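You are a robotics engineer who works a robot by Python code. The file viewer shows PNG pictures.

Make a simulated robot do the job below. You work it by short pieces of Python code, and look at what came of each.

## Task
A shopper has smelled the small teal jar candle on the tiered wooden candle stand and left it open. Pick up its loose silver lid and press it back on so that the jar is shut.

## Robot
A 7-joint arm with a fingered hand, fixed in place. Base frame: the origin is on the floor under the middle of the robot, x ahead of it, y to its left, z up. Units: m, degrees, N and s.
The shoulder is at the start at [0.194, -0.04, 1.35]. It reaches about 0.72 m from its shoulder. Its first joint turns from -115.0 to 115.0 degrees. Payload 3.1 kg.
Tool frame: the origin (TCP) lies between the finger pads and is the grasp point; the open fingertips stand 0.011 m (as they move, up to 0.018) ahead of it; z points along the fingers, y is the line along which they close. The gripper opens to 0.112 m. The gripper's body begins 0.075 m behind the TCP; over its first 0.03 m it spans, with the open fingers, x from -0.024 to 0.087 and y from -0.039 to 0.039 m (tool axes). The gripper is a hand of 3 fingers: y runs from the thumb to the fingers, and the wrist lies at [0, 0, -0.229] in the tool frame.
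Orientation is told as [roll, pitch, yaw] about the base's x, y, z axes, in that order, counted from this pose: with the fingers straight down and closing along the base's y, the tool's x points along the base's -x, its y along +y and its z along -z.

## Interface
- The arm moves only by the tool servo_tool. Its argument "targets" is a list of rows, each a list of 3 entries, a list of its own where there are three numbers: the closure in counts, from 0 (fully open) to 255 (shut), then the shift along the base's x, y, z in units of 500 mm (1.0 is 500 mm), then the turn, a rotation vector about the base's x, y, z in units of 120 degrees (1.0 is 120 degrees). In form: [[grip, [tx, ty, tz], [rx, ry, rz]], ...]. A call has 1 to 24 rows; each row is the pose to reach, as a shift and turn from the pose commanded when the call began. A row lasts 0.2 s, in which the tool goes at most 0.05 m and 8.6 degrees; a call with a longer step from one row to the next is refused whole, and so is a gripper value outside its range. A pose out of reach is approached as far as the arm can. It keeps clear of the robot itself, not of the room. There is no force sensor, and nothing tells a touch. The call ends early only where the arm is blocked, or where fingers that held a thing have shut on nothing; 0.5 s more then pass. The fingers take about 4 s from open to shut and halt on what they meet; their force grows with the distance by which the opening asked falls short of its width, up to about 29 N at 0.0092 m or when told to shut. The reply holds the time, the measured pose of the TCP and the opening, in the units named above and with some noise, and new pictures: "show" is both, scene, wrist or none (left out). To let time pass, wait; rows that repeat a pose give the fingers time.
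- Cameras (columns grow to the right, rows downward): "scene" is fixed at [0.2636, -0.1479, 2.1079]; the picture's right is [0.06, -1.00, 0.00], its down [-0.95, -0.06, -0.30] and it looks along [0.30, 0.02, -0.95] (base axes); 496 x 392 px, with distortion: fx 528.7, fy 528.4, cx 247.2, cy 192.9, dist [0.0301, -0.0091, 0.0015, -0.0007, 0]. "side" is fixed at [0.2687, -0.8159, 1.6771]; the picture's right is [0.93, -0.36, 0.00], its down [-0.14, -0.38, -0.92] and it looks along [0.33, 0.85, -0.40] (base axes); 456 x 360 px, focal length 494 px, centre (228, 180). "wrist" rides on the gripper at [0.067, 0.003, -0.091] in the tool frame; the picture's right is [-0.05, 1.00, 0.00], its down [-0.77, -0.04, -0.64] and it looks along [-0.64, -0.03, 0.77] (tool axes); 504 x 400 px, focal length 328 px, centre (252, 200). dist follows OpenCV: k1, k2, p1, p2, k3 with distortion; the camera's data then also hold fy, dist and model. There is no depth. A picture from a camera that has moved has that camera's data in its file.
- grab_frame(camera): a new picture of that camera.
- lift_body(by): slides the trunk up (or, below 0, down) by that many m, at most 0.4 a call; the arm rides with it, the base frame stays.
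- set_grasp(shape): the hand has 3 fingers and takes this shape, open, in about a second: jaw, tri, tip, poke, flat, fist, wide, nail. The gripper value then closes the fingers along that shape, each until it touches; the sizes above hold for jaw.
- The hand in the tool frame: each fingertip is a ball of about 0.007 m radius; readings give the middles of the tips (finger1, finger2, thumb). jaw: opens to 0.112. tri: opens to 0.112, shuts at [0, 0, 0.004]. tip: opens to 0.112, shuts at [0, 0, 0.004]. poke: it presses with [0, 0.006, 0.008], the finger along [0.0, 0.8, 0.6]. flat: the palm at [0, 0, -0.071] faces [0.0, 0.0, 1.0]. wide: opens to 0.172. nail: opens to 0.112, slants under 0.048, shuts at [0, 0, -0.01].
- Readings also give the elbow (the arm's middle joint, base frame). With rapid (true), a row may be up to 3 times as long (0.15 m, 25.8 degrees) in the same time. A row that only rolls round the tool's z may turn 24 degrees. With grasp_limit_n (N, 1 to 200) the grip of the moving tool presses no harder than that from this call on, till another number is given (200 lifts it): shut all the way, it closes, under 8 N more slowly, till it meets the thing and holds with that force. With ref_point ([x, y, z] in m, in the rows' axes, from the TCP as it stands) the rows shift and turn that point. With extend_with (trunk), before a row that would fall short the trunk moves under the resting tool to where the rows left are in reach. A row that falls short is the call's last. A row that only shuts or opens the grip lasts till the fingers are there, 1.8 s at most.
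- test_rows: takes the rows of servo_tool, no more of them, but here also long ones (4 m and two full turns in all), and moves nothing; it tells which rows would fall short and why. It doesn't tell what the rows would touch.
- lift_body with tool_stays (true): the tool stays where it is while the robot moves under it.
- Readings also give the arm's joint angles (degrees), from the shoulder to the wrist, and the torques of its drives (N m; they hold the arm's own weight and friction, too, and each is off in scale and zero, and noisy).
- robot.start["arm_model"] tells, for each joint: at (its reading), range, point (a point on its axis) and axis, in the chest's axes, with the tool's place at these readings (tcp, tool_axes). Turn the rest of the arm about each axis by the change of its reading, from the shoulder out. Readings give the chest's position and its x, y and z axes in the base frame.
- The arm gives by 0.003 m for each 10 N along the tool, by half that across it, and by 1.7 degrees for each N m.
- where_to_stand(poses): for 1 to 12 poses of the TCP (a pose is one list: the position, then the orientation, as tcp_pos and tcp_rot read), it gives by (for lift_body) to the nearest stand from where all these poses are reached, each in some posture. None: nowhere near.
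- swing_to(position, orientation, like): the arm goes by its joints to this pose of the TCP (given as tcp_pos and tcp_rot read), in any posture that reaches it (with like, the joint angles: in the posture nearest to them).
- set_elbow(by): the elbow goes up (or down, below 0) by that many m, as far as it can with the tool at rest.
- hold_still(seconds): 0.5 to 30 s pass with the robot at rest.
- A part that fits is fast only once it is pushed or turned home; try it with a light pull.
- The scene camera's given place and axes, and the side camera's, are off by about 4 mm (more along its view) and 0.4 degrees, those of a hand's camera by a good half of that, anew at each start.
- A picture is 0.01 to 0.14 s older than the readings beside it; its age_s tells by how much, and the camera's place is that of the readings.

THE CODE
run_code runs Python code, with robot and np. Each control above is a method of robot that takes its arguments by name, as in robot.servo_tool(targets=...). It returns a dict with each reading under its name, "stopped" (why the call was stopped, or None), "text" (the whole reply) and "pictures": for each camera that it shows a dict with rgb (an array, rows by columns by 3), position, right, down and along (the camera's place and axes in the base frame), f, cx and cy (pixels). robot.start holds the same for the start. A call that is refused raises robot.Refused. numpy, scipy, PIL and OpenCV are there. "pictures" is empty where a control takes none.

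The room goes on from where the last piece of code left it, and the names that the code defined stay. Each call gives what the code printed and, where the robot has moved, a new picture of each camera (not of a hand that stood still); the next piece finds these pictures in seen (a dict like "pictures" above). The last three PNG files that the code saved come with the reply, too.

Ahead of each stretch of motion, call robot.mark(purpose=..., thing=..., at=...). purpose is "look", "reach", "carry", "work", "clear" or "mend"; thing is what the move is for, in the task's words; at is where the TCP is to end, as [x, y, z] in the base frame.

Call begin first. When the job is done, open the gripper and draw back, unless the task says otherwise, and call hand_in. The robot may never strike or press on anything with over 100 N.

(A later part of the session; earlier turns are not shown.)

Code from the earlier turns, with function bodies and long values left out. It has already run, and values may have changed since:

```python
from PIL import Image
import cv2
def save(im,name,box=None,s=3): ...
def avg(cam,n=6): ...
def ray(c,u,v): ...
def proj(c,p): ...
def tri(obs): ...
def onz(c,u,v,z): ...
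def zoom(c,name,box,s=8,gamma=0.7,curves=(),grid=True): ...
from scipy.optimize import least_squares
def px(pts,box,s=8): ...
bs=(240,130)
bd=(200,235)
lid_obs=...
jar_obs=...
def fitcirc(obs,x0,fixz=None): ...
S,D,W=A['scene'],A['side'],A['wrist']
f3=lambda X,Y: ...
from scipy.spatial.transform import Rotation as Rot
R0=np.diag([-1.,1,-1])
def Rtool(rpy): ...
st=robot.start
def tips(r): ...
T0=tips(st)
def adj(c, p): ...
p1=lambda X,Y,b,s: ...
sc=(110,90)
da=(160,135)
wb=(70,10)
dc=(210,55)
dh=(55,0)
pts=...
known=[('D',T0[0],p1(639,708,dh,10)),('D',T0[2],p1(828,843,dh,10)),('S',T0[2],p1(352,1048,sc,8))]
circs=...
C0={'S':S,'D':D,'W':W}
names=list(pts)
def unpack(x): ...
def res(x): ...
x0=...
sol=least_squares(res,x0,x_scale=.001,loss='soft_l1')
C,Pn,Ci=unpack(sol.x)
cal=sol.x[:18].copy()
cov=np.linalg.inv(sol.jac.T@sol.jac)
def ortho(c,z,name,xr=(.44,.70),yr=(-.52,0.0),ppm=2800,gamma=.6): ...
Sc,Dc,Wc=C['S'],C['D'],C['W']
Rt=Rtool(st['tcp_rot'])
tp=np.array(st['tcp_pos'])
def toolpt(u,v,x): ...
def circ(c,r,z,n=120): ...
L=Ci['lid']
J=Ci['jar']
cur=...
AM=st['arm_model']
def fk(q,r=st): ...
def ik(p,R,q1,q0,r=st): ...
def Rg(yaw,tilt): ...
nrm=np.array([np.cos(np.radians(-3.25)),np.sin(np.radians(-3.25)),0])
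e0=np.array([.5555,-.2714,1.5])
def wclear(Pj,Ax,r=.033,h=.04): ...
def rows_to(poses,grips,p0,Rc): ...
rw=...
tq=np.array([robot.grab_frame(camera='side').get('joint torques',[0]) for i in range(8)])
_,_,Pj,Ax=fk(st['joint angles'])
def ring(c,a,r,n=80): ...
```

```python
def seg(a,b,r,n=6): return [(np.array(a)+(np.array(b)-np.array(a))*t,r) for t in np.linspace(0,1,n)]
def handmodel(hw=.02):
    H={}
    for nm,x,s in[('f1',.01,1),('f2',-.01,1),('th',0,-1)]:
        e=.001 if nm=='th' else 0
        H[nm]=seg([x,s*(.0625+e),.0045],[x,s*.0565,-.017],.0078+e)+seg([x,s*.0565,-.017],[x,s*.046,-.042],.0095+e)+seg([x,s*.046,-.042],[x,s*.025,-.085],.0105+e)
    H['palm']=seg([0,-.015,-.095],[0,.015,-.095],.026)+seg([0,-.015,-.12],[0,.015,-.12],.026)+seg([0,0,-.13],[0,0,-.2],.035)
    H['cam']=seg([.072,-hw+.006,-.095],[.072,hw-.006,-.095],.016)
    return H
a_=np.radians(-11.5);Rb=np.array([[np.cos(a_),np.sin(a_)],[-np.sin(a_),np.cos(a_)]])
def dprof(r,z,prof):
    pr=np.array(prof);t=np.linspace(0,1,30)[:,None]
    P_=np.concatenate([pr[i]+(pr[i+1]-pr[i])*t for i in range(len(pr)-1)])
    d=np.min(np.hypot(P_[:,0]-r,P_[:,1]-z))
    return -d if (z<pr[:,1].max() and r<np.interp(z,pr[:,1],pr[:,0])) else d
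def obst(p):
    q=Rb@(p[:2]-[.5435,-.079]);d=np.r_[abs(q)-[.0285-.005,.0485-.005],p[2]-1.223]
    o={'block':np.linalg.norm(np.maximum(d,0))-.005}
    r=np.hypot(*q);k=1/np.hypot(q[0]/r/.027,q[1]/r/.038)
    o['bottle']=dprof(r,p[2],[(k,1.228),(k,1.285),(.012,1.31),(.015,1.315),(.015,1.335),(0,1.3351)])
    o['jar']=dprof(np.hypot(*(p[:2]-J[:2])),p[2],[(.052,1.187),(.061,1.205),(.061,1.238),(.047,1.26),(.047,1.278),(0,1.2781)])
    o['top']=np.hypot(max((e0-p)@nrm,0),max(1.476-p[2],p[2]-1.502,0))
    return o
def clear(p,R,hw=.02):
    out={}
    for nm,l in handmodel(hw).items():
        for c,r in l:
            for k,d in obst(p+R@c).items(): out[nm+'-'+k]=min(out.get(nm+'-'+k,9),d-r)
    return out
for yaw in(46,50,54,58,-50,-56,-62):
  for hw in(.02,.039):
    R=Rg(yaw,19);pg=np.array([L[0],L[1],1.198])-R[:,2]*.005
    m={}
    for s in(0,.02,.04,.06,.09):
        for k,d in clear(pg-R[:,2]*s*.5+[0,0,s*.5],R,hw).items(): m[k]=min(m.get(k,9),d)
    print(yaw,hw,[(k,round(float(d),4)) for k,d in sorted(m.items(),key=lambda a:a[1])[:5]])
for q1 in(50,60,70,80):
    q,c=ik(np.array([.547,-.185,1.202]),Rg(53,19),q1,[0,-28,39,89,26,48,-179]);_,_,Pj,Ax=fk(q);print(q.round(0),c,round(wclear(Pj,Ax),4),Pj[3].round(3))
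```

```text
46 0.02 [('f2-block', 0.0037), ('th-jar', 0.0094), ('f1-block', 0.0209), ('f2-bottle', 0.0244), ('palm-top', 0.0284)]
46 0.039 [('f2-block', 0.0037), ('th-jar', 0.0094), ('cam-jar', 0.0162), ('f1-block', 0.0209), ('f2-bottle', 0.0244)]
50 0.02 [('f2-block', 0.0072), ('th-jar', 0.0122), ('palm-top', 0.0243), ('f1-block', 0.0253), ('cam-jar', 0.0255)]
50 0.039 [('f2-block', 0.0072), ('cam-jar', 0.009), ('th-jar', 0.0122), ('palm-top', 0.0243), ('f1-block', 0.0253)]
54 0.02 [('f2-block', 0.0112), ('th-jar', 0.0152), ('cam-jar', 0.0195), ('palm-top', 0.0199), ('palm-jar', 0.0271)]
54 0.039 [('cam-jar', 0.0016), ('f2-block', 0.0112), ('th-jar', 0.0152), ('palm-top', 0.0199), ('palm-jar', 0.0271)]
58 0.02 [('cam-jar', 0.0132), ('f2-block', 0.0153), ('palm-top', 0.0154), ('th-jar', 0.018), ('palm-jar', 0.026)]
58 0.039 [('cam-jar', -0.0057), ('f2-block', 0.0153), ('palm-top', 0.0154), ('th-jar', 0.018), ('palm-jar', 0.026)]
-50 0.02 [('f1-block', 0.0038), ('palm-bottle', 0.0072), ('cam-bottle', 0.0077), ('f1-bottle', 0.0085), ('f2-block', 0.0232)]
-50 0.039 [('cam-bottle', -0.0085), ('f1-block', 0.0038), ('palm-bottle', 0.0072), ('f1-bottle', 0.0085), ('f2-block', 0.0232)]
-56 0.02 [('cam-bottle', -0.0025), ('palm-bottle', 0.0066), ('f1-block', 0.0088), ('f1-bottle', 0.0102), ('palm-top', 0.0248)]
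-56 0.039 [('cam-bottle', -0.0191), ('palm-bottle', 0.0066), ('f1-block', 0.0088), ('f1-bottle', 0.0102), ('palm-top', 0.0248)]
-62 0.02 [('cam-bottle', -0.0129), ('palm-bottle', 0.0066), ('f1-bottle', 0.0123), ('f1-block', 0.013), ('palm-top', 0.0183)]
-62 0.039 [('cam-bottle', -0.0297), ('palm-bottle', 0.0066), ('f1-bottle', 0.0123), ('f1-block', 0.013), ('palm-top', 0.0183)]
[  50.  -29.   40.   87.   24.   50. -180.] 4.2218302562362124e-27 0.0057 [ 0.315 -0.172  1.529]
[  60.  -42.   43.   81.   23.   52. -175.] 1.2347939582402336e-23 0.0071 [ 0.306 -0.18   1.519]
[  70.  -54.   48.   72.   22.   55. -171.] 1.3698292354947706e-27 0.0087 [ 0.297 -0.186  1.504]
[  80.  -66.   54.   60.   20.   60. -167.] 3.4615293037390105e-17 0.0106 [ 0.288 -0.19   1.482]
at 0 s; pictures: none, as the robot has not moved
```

```python
cmd={'p':tp.copy(),'R':Rtool([.05,-.05,-.05])}
cmd['R']=Rt.copy()
def ease(n):
    t=np.arange(1,n+1)/n;return .75*(.5-.5*np.cos(np.pi*t))+.25*t
def bez(Pp,t):
    Pp=[np.array(p,float) for p in Pp]
    while len(Pp)>1: Pp=[a+(b-a)*t for a,b in zip(Pp,Pp[1:])]
    return Pp[0]
log=[]
def go(poses,grips,**kw):
    if np.isscalar(grips): grips=[grips]*len(poses)
    r=robot.servo_tool(targets=rows_to(poses,grips,cmd['p'],cmd['R']),**kw)
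    cmd['p']=np.array(poses[-1][0],float);cmd['R']=poses[-1][1];log.append(r)
    print(r['text']);print('stopped',r['stopped'],'err mm',((np.array(r['tcp_pos'])-cmd['p'])*1000).round(1),'deg',np.degrees(Rot.from_matrix(Rtool(r['tcp_rot'])@cmd['R'].T).as_rotvec()).round(2))
    return r
YAW,TILT=51,19
path1=[(bez([tp,[.43,-.12,1.48],[.50,-.225,1.40],[.532,-.201,1.275]],t),Rg(YAW*min(1,t*1.08),TILT*min(1,t*1.15))) for t in ease(17)]
q=np.array(st['joint angles'])
for i,(p,R) in enumerate(path1):
    m=clear(p,R,.039);k=min(m,key=m.get);q,c=ik(p,R,17+i*2.5,q);_,_,Pj,Ax=fk(q)
    print(p.round(3),k,round(m[k],3),q.round(0),round(wclear(Pj,Ax),3))
print(robot.test_rows(targets=rows_to(path1,[0]*17,cmd['p'],cmd['R']))['text'])
```

```text
[0.417 0.038 1.495] f2-top 0.141 [ 17. -37.   1.  66.  -0. 112. -72.] 0.112
[0.419 0.021 1.493] th-top 0.137 [ 20. -37.   0.  68.  -0. 111. -76.] 0.113
[ 0.422 -0.     1.489] th-top 0.13 [ 22. -35.  -1.  71.  -0. 108. -83.] 0.115
[ 0.426 -0.026  1.484] th-top 0.121 [ 24. -32.  -3.  74.   0. 105. -91.] 0.116
[ 0.432 -0.054  1.476] th-top 0.109 [  27.  -28.   -3.   77.    1.  102. -101.] 0.117
[ 0.441 -0.083  1.465] th-top 0.096 [  30.  -24.   -3.   79.    2.   98. -111.] 0.116
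[ 0.45  -0.111  1.452] th-top 0.083 [  32.  -21.   -1.   82.    4.   93. -121.] 0.106
[ 0.461 -0.137  1.436] th-top 0.07 [  34.  -18.    1.   83.    7.   88. -132.] 0.096
[ 0.473 -0.159  1.417] th-top 0.062 [  37.  -16.    5.   84.    9.   84. -141.] 0.085
[ 0.485 -0.177  1.396] th-top 0.056 [  40.  -16.    9.   85.   12.   79. -149.] 0.074
[ 0.496 -0.19   1.374] palm-top 0.047 [  42.  -17.   13.   85.   14.   76. -157.] 0.063
[ 0.506 -0.199  1.352] palm-top 0.042 [  44.  -18.   17.   85.   17.   72. -163.] 0.053
[ 0.515 -0.203  1.33 ] palm-top 0.04 [  47.  -21.   21.   84.   19.   70. -169.] 0.044
[ 0.521 -0.204  1.311] th-jar 0.026 [  50.  -24.   25.   83.   20.   68. -172.] 0.035
[ 0.526 -0.204  1.295] th-jar 0.016 [  52.  -28.   28.   82.   20.   66. -173.] 0.029
[ 0.53  -0.202  1.283] th-jar 0.014 [  54.  -31.   31.   82.   20.   64. -173.] 0.025
[ 0.532 -0.201  1.275] th-jar 0.015 [  57.  -35.   32.   81.   21.   62. -172.] 0.024
every row is in reach
fingertips at the last pose, as now bent (base frame): [[0.477, -0.17, 1.267], [0.489, -0.155, 1.274], [0.58, -0.241, 1.272]]
at 0 s; pictures: scene, wrist, side
```

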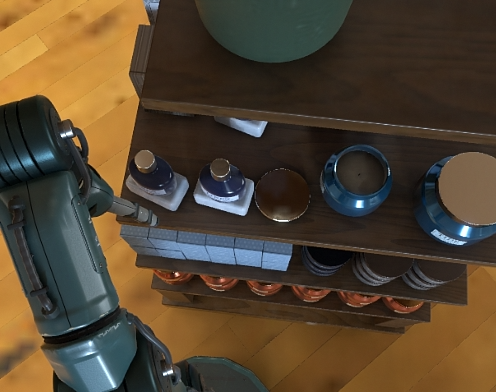

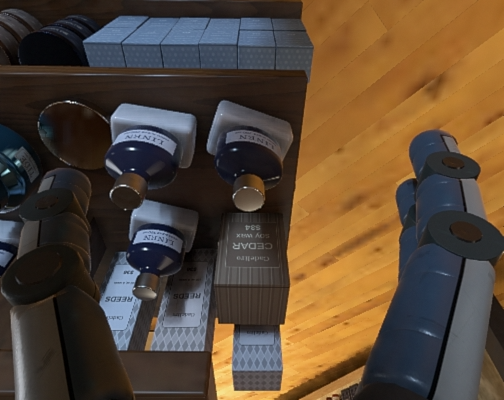

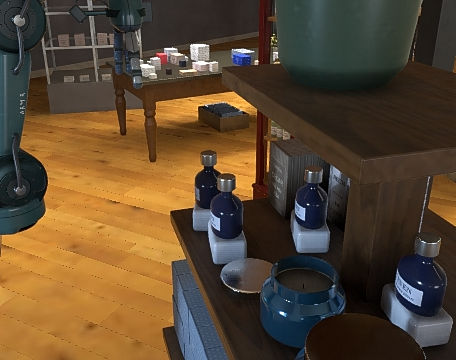

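```python
path1=[(bez([tp,[.43,-.12,1.48],[.50,-.215,1.40],[.533,-.195,1.275]],t),Rg(YAW*t,TILT*min(1,t*1.15))) for t in ease(17)]
robot.mark(purpose='reach',thing='silver lid',at=[.547,-.185,1.202])
r1=go(path1,0)
A1={c:avg(c) for c in['scene','side','wrist']}
save(A1['scene']['rgb'],'a.png');save(A1['side']['rgb'],'b.png');save(A1['wrist']['rgb'],'c.png')
```

```text
time: 4.5
tcp_pos: [0.5317, -0.1957, 1.2756]
tcp_rot: [0.0, -19.1, 51.1]
width: 0.112
shape: jaw
fingertips: [[0.0099, 0.0621, 0.005], [-0.0096, 0.0622, 0.0049], [0.0007, -0.0631, 0.0042]]
joint angles: [58.7, -37.7, 31.7, 81.8, 20.6, 62.0, -171.1]
joint torques: [0.44, -0.05, -7.74, -3.16, 0.19, 0.03, -0.01]
elbow: [0.2714, -0.1739, 1.5525]
joints allow a turn about the tool's z of: [360.0, 0.0]
trunk travel left (down, up): [-0.947, 0.043]
chest position: [0.0022, -0.0005, 1.37]
chest axes: [[1.0, 0.0, -0.0012], [0.0, 1.0, 0.0006], [0.0012, -0.0006, 1.0]]
stopped None err mm [-1.3 -0.7  0.6] deg [ 0.08 -0.06  0.1 ]
at 5 s; pictures: scene, wrist, side, a.png, b.png, c.png
```

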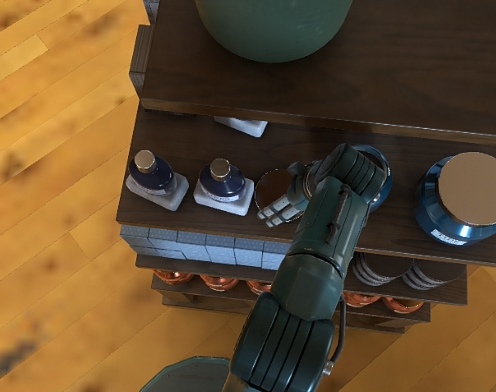

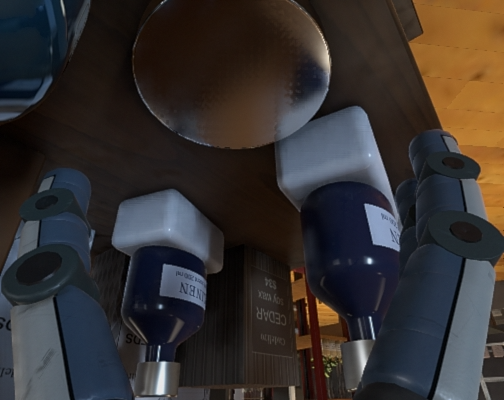

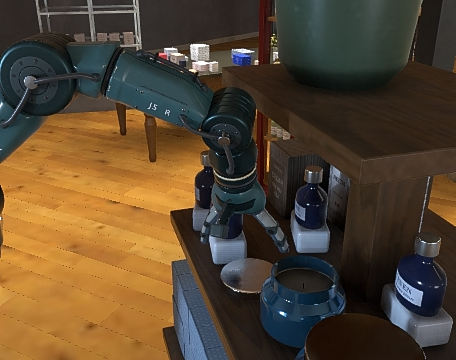

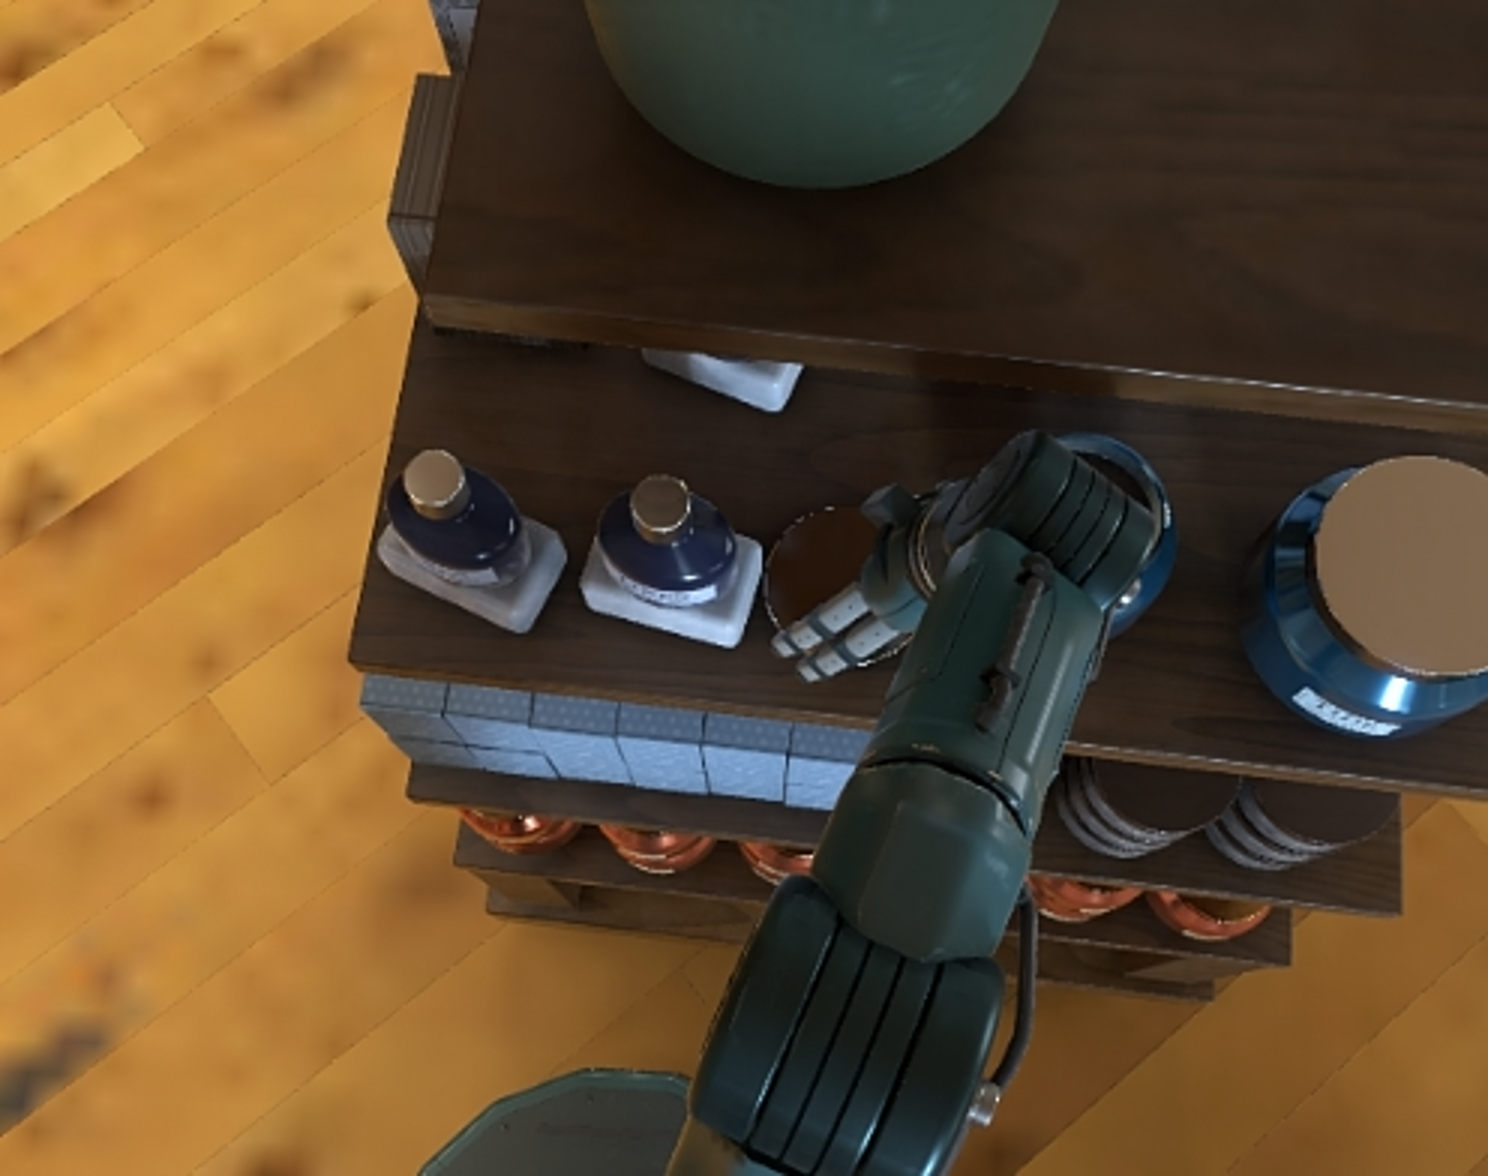

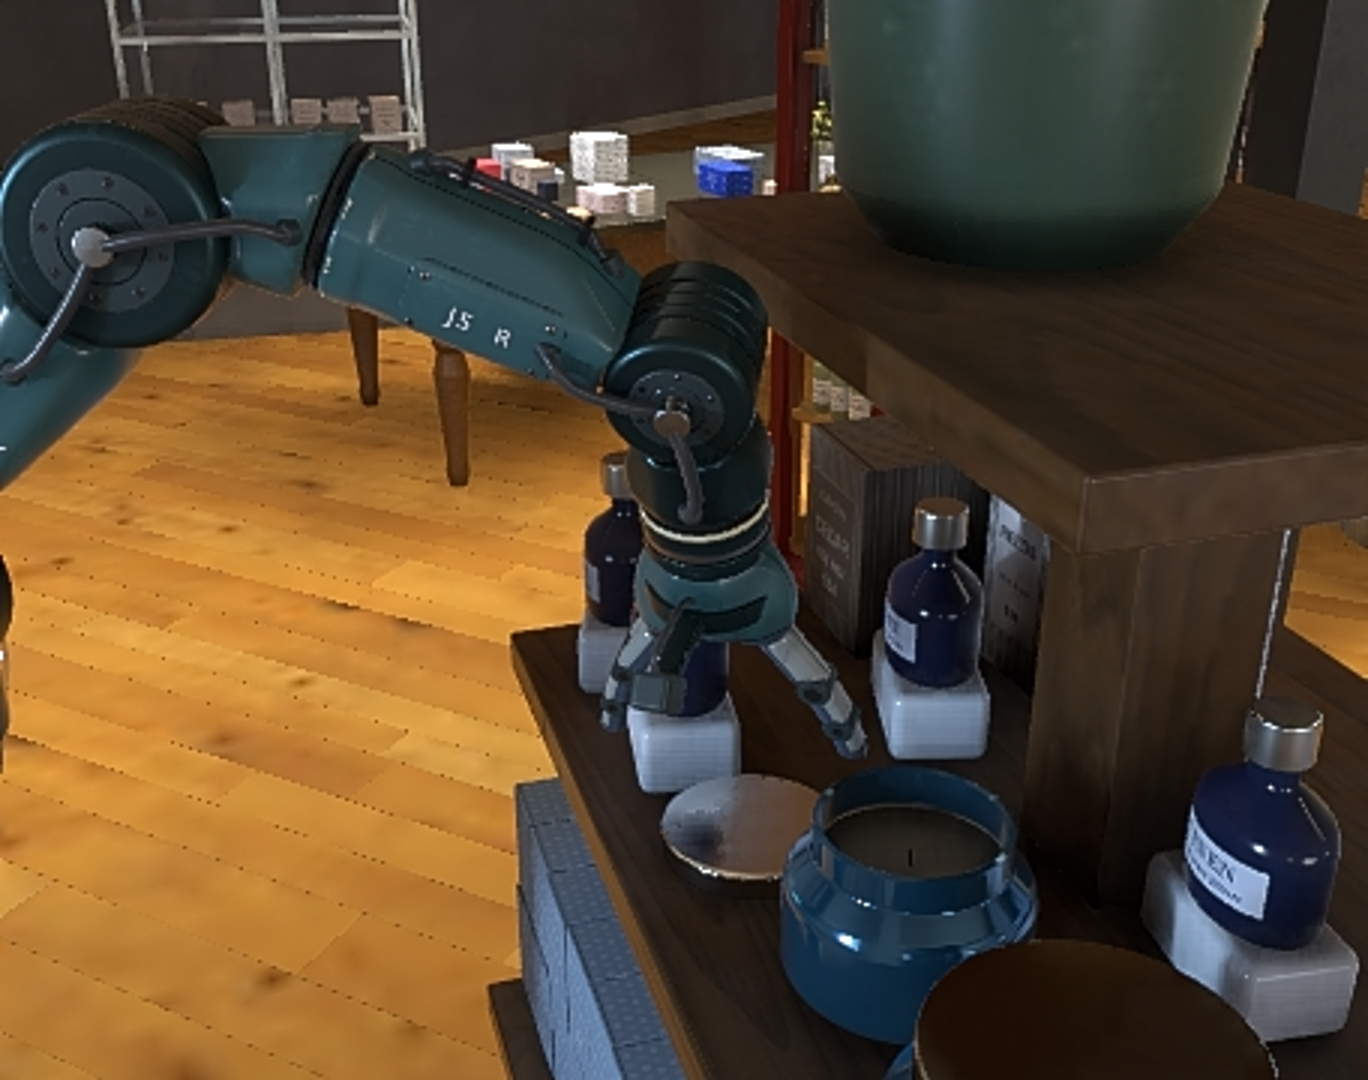

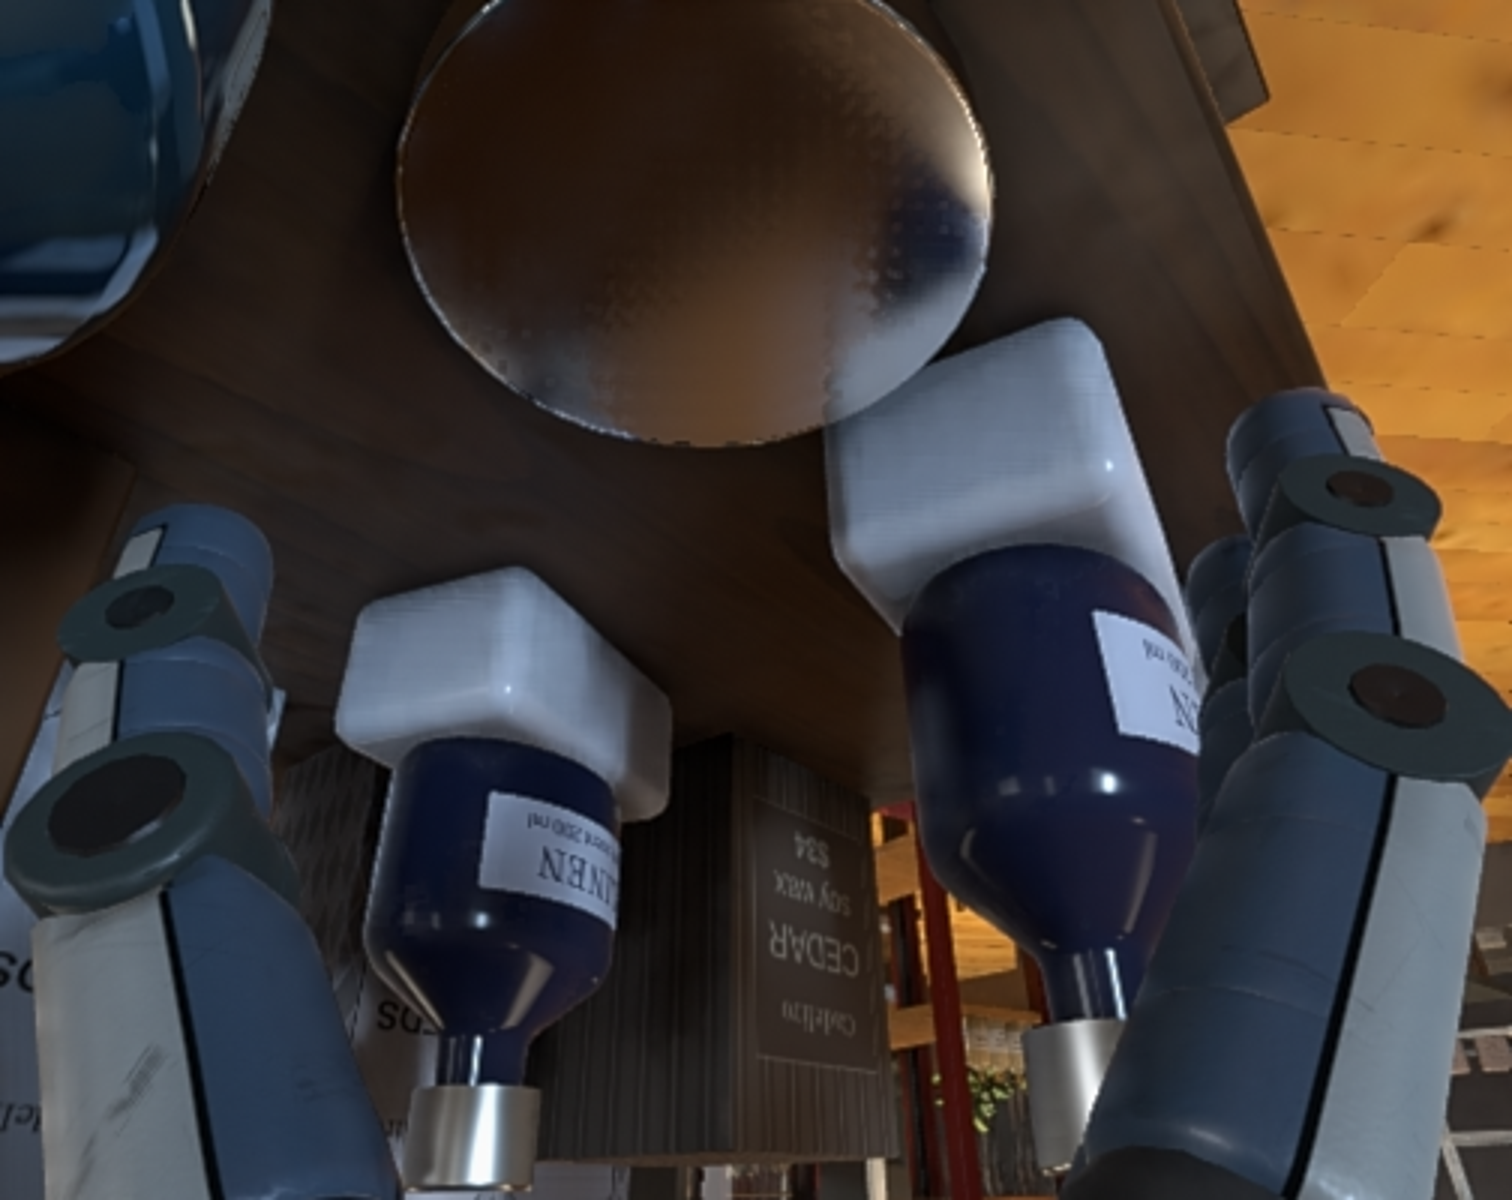

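```python
S1=adj(A1['scene'],cal[:6]);D1=adj(A1['side'],cal[6:12]);W1=adj(A1['wrist'],cal[12:])
T1=tips(r1);R1=Rtool(r1['tcp_rot']);t1=np.array(r1['tcp_pos'])
pf,_,Pj,Ax=fk(r1['joint angles'],r1);print(pf,t1)
wr1=t1-R1[:,2]*.229
cur=[(T1,(255,0,0))]+[(ring(wr1-Ax[5]*h,Ax[5],.031),(255,0,0)) for h in(-.033,0,.033)]+[(wr1-np.outer([.035,.04,.045],Ax[5]),(0,255,0))]
zoom(S1,'a.png',(250,130,400,240),9,.55,cur)
zoom(D1,'b.png',(190,80,300,260),8,.55,cur)
lw1=[f3(*p) for p in[(487,5),(432,72),(398,170),(410,262),(460,350),(530,405),(620,438),(720,447),(820,430),(900,388),(960,322),(988,255),(994,190),(970,118),(925,52),(880,7)]]
for z in(1.196,1.199,1.202): print(fitcirc([(W1,lw1)],[.55,-.18,z,.05],z))
zoom(W1,'c.png',(0,0,504,400),3,.55,[(circ(L,.0508,1.199),(255,0,0)),(circ(L,.0508,1.187),(0,255,0)),(np.array([Pn[n] for n in names]),(255,0,255)),(T1,(255,0,0))],grid=False)
```

```text
[ 0.52920974 -0.19716283  1.27642031] [ 0.5317 -0.1957  1.2756]
(array([ 0.5516, -0.1818,  1.196 ,  0.0512]), 0.00039)
(array([ 0.5498, -0.1835,  1.199 ,  0.0502]), 0.00038)
(array([ 0.5481, -0.1853,  1.202 ,  0.0491]), 0.00037)
at 5 s; pictures: a.png, b.png, c.png
```

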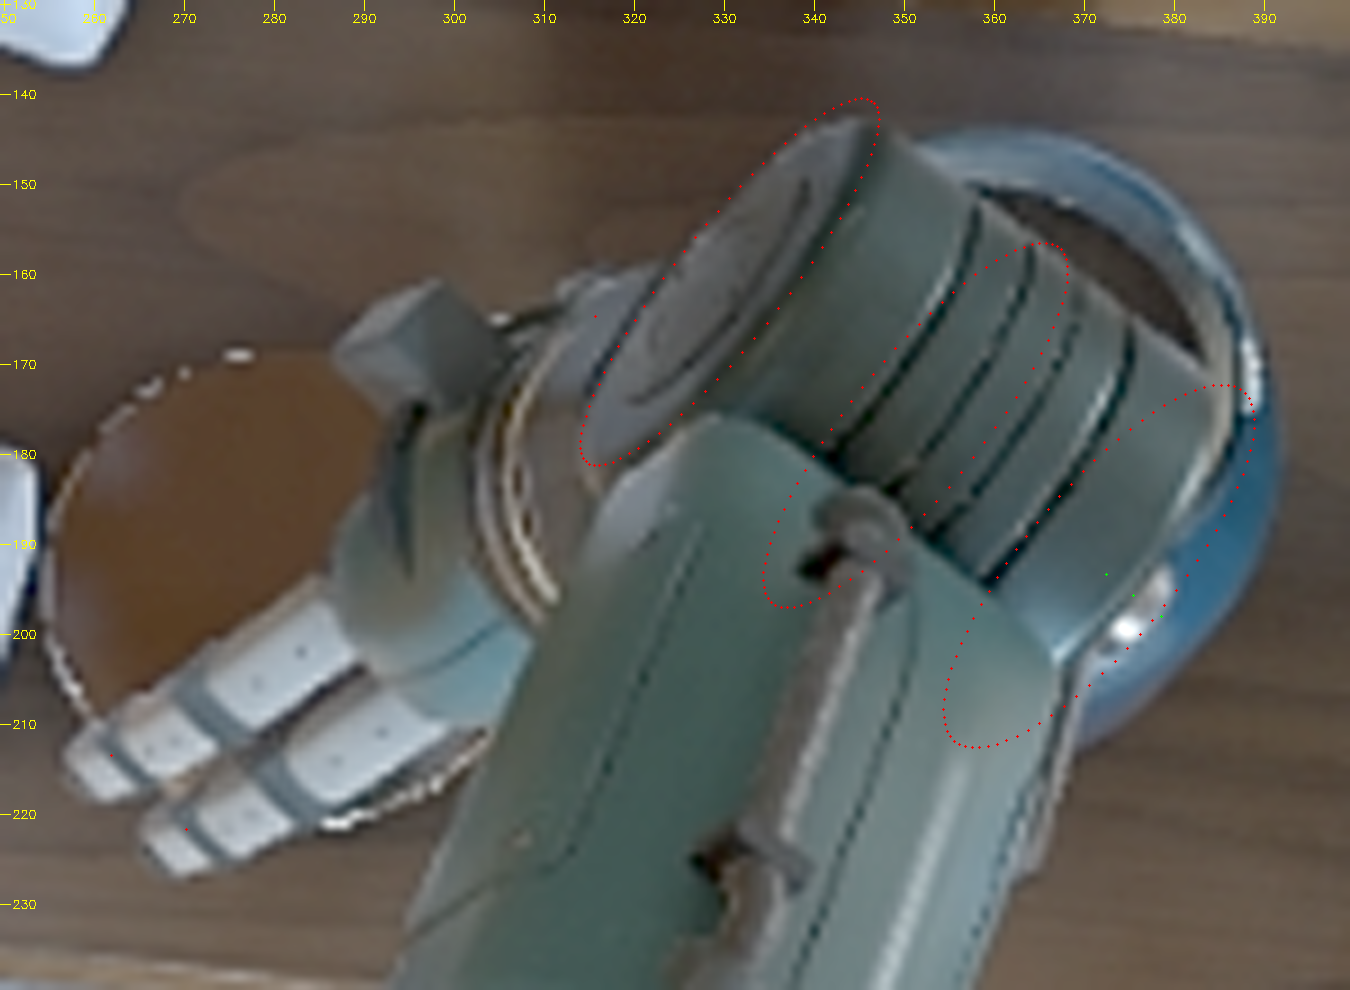

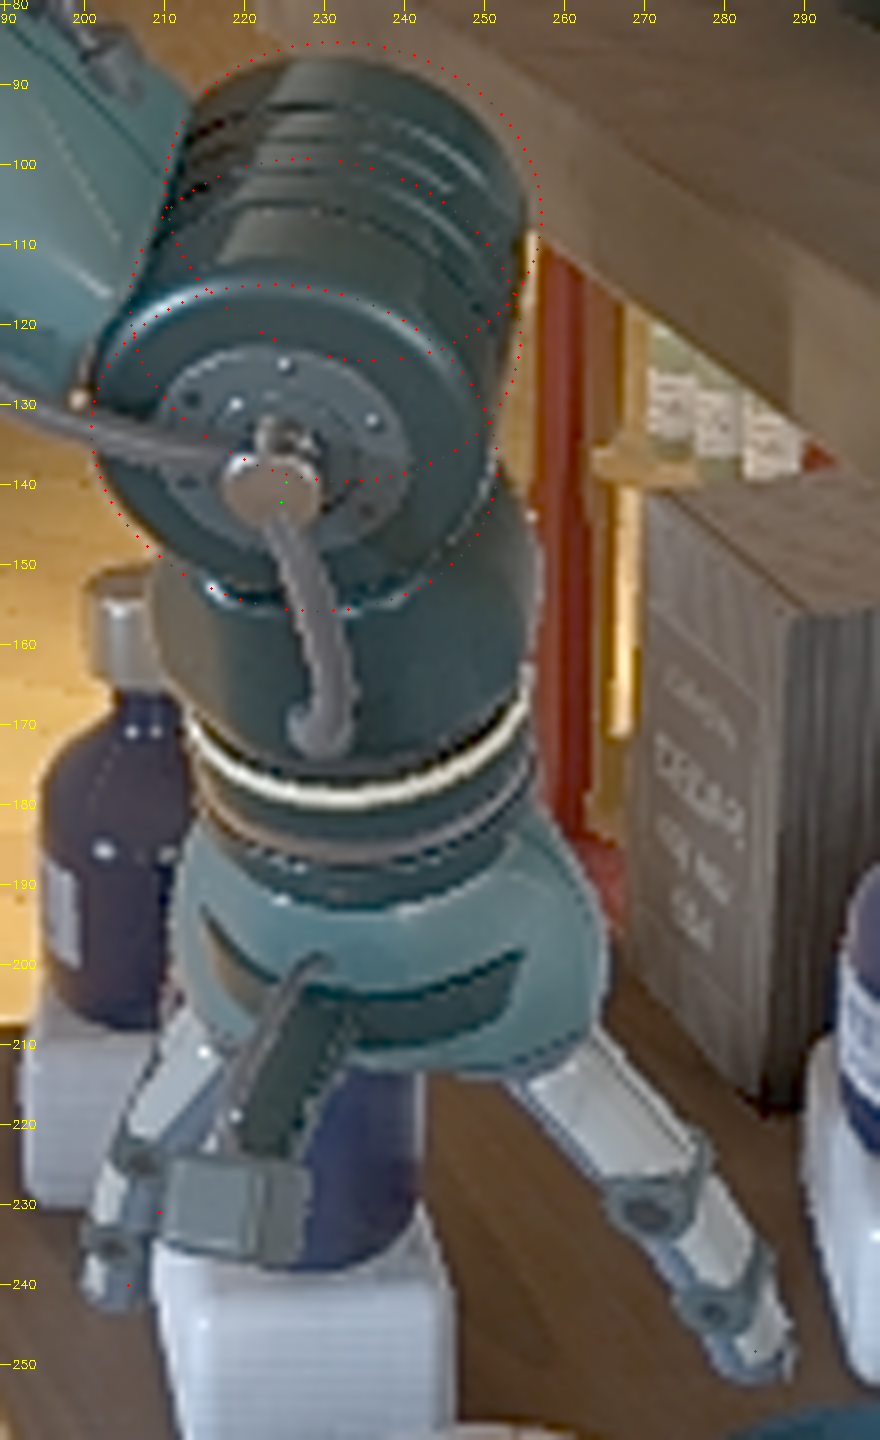

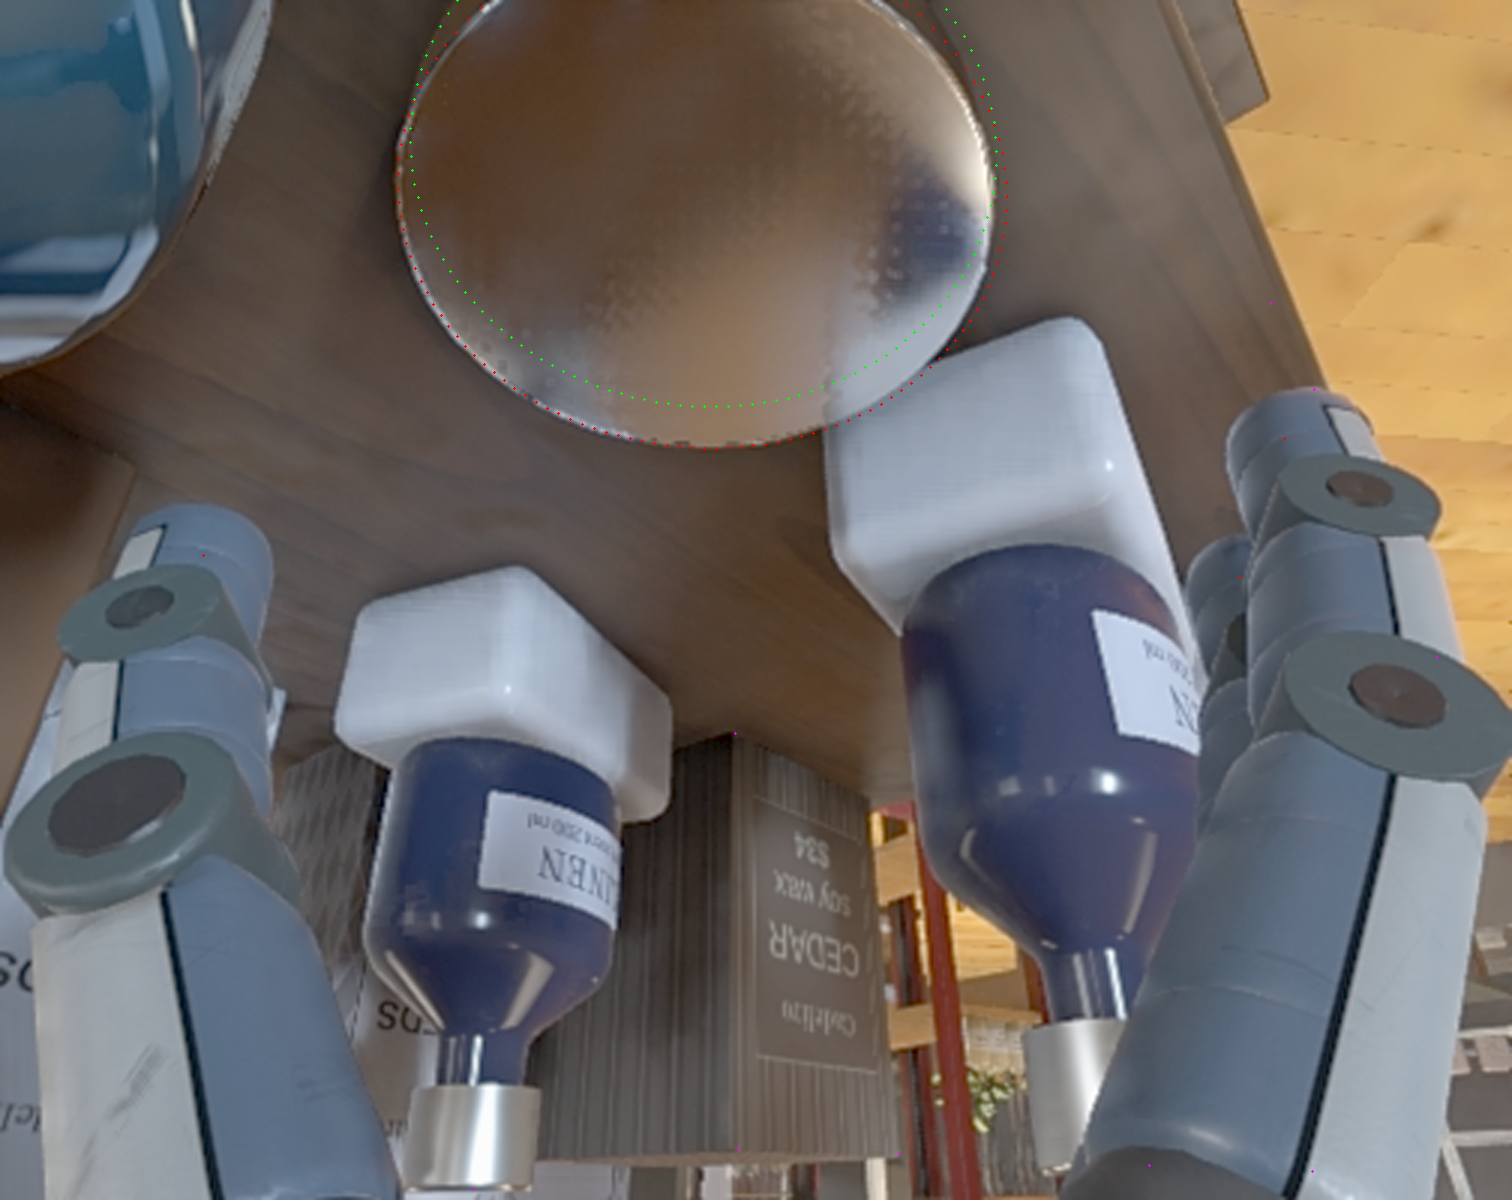

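```python
C0={'S':S,'D':D,'W':W,'W1':A1['wrist']}
pts['cedar3']['W1']=f3(733,733);pts['cedar2']['W1']=f3(733,1151)
pts['topc'].pop('W',None)
circs['lid']=circs['lid'][:3]+[('W1',lw1)]
db=(190,80);sb=(250,130)
fdir=np.array([[0,.28,.96],[0,.28,.96],[0,-.28,.96]])
tipobs=[('D',st,0,p1(639,708,dh,10),.7),('D',st,2,p1(828,843,dh,10),.7),('S',st,2,p1(352,1048,sc,8),1),
 ('D',r1,0,p1(115,1278,db,8),.7),('D',r1,2,p1(750,1343,db,8),.7),('S',r1,0,p1(180,838,sb,9),.8),('S',r1,1,p1(104,764,sb,9),.8),
 ('W1',r1,0,f3(1303,457),2),('W1',r1,2,f3(195,571),2)]
known=[('D',wr1-Ax[5]*.032,p1(284,450,db,8)),('S',wr1+Ax[5]*.032,p1(718,290,sb,9))]
def unpack(x):
    C={k:adj(C0[k],x[6*'SDW'.index(k[0]):][:6]) for k in C0}
    Pn={n:x[18+3*i:21+3*i] for i,n in enumerate(names)}
    o=18+3*len(names)
    return C,Pn,{'lid':x[o:o+4],'jar':x[o+4:o+8]},x[o+8]
def res(x):
    C,Pn,Ci,back=unpack(x);r=[back/.004]
    for i,k in enumerate('SDW'):
        m=1 if k!='W' else .6
        r+=list(x[6*i:6*i+3]/(np.array([.003,.003,.005])*m))+list(x[6*i+3:6*i+6]/(np.radians(.3)*m))
    for n in names:
        for k,uv in pts[n].items(): r+=list((proj(C[k],Pn[n])[0]-uv)/.6)
    for k,p,uv in known: r+=list((proj(C[k],p)[0]-uv)/1.)
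    for k,rr,i,uv,sg in tipobs: r+=list((proj(C[k],tips(rr)[i]-back*Rtool(rr['tcp_rot'])@fdir[i])[0]-uv)/sg)
    for n,ob in circs.items():
        p=Ci[n]
        for k,l in ob:
            for u,v in l:
                q=onz(C[k],u,v,p[2]);r.append((np.hypot(*(q[:2]-p[:2]))-p[3])/(.001 if len(k)==1 else .0006))
    r.append((Pn['cap1'][2]-Pn['cap2'][2])/.0005);r.append((Pn['cap3'][2]-Pn['cap2'][2])/.0005)
    r+=list((Pn['topc'][:2]-Pn['topb'][:2])/.0005)
    return np.array(r)
sol=least_squares(res,np.r_[sol.x[:18+3*len(names)+8],0.002],x_scale=.001,loss='soft_l1')
C,Pn,Ci,back=unpack(sol.x);cal=sol.x[:18].copy()
print(np.round(cal.reshape(3,6)*[1000,1000,1000,57.3,57.3,57.3],2),np.std(res(sol.x)),back)
for n in names: print(n,Pn[n].round(4),{k:(proj(C[k],Pn[n])[0]-uv).round(1) for k,uv in pts[n].items()})
print([(proj(C[k],p)[0]-uv).round(1) for k,p,uv in known])
print([(proj(C[k],tips(rr)[i]-back*Rtool(rr['tcp_rot'])@fdir[i])[0]-uv).round(1) for k,rr,i,uv,sg in tipobs])
print(Ci);cov=np.linalg.inv(sol.jac.T@sol.jac);print(np.sqrt(np.diag(cov))[-9:])
L=Ci['lid'];J=Ci['jar']
print([robot.grab_frame(camera='wrist')['pictures']['wrist']['position'] for i in range(4)])
```

```text
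[[-1.32 -1.3  -1.67 -0.22 -0.56 -0.06]
 [ 1.4   0.4   0.39 -0.23 -0.11 -0.19]
 [ 1.61 -3.64  1.69 -0.38  0.33 -0.01]] 0.6606460637642604 -0.0005363414773330507
cap1 [0.553  0.0412 1.3327] {'S': array([-0.1,  0.1]), 'D': array([-0.4,  0.2]), 'W': array([-0. ,  0.3])}
cap2 [ 0.5456 -0.0787  1.3327] {'S': array([0.2, 0.3]), 'D': array([-0.3,  0. ]), 'W': array([0.1, 0.5])}
cap3 [ 0.7064 -0.101   1.3329] {'D': array([0.3, 0. ]), 'W': array([ 0.1, -0.4])}
shc [0.4893 0.1151 1.1809] {'S': array([0.2, 0.2]), 'D': array([ 0.1, -0.1]), 'W': array([0.2, 0. ])}
topc [0.573  0.0152 1.5026] {'S': array([-0.1,  0. ]), 'D': array([-0.1,  0. ])}
topb [0.573  0.0153 1.4737] {'S': array([ 0.1, -0.7]), 'D': array([-0.1, -0.5]), 'W': array([-0.1, -0.3])}
wick [ 0.5764 -0.3103  1.2574] {'S': array([-0. ,  0.1]), 'D': array([ 0.1, -0. ])}
box0 [0.4942 0.1441 1.0335] {'S': array([ 0. , -0.1]), 'D': array([ 0.3, -0.1]), 'W': array([ 0. , -0.3])}
box1 [0.4921 0.0852 1.0322] {'S': array([0.1, 0.4]), 'W': array([0.1, 0.2])}
box6 [ 0.4733 -0.2162  1.0295] {'S': array([0. , 0.4]), 'W': array([0. , 0.2])}
cedar [0.708  0.0867 1.3221] {'D': array([ 0., -0.]), 'W': array([-0., -0.])}
cedar2 [ 0.7004 -0.0111  1.3239] {'D': array([-0.4, -0. ]), 'W': array([-0.2,  1. ]), 'W1': array([ 0.1, -0.3])}
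cedar3 [ 0.7013 -0.0093  1.1853] {'D': array([-0.8,  0.2]), 'W': array([0.1, 0.2]), 'W1': array([-0.2,  0. ])}
[array([ 0.3, -0.6]), array([0.7, 0.1])]
[array([ 0.3, -0.4]), array([-0.3,  0. ]), array([-2.8,  0.3]), array([0.9, 0.1]), array([-0.4,  0.5]), array([ 0.3, -0.2]), array([ 0.4, -0.2]), array([-4.1, -0.6]), array([ 1.1, -0.7])]
{'lid': array([ 0.55024022, -0.18312536,  1.1963397 ,  0.0505428 ]), 'jar': array([ 0.57682087, -0.31090922,  1.2751734 ,  0.04678021])}
[0.00071292 0.00072287 0.00128134 0.00022778 0.00086818 0.00089249
 0.00127536 0.00027186 0.00127367]
[array([ 0.4695, -0.2664,  1.3397]), array([ 0.4695, -0.2664,  1.3397]), array([ 0.4695, -0.2664,  1.3397]), array([ 0.4695, -0.2664,  1.3397])]
at 5 s; pictures: none, as the robot has not moved
```

```python
TILT=18
Rgp=Rg(YAW,TILT)
pg=np.array([.550,-.1832,1.1995])-Rgp[:,2]*.006+[.0005,.0003,0]
print(pg,sorted(clear(pg,Rgp).items(),key=lambda a:a[1])[:3])
p0=cmd['p'].copy()
path2=[(bez([p0,p0+[.012,.010,-.02],pg+[0,0,.025],pg],t),Rg(YAW,19-t)) for t in ease(8)]
tr=robot.test_rows(targets=rows_to(path2,[0]*8,cmd['p'],cmd['R']))['text'];print(tr)
if tr.startswith('every'):
    robot.mark(purpose='reach',thing='silver lid',at=[float(v) for v in pg])
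    r2=go(path2,0)
    A2={c:avg(c) for c in['scene','side','wrist']}
    W2=adj(A2['wrist'],cal[12:]);D2=adj(A2['side'],cal[6:12])
    zoom(W2,'c.png',(0,0,504,400),3,.55,[(circ(L,.0506,L[2]),(255,0,0)),(circ(L,.0506,L[2]-.012),(0,255,0)),(tips(r2),(255,0,0))],grid=False)
    zoom(D2,'b.png',(195,215,325,320),9,.55,[(tips(r2),(255,0,0))])
```

```text
[ 0.54933318 -0.18434091  1.20520634] [('f2-block', np.float64(0.007235362678565413)), ('th-jar', np.float64(0.01595258632304256)), ('f1-block', np.float64(0.025180841810956353))]
every row is in reach
fingertips at the last pose, as now bent (base frame): [[0.494, -0.153, 1.198], [0.506, -0.138, 1.204], [0.597, -0.225, 1.202]]
time: 6.4
tcp_pos: [0.5486, -0.1854, 1.2072]
tcp_rot: [0.0, -18.0, 51.1]
width: 0.112
shape: jaw
fingertips: [[0.0099, 0.0621, 0.005], [-0.0096, 0.0622, 0.0049], [0.0007, -0.0631, 0.0042]]
joint angles: [57.2, -38.7, 40.9, 83.6, 21.8, 51.0, -172.7]
joint torques: [-0.3, 0.16, -8.79, -3.2, 0.2, -0.03, -0.03]
elbow: [0.3066, -0.1749, 1.5272]
joints allow a turn about the tool's z of: [360.0, 0.0]
trunk travel left (down, up): [-0.947, 0.043]
chest position: [0.0025, -0.0005, 1.37]
chest axes: [[1.0, 0.0, -0.0015], [0.0, 1.0, 0.0006], [0.0015, -0.0006, 1.0]]
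stopped None err mm [-0.7 -1.1  2. ] deg [-0.  -0.   0.1]
at 6 s; pictures: scene, wrist, side, c.png, b.png
```

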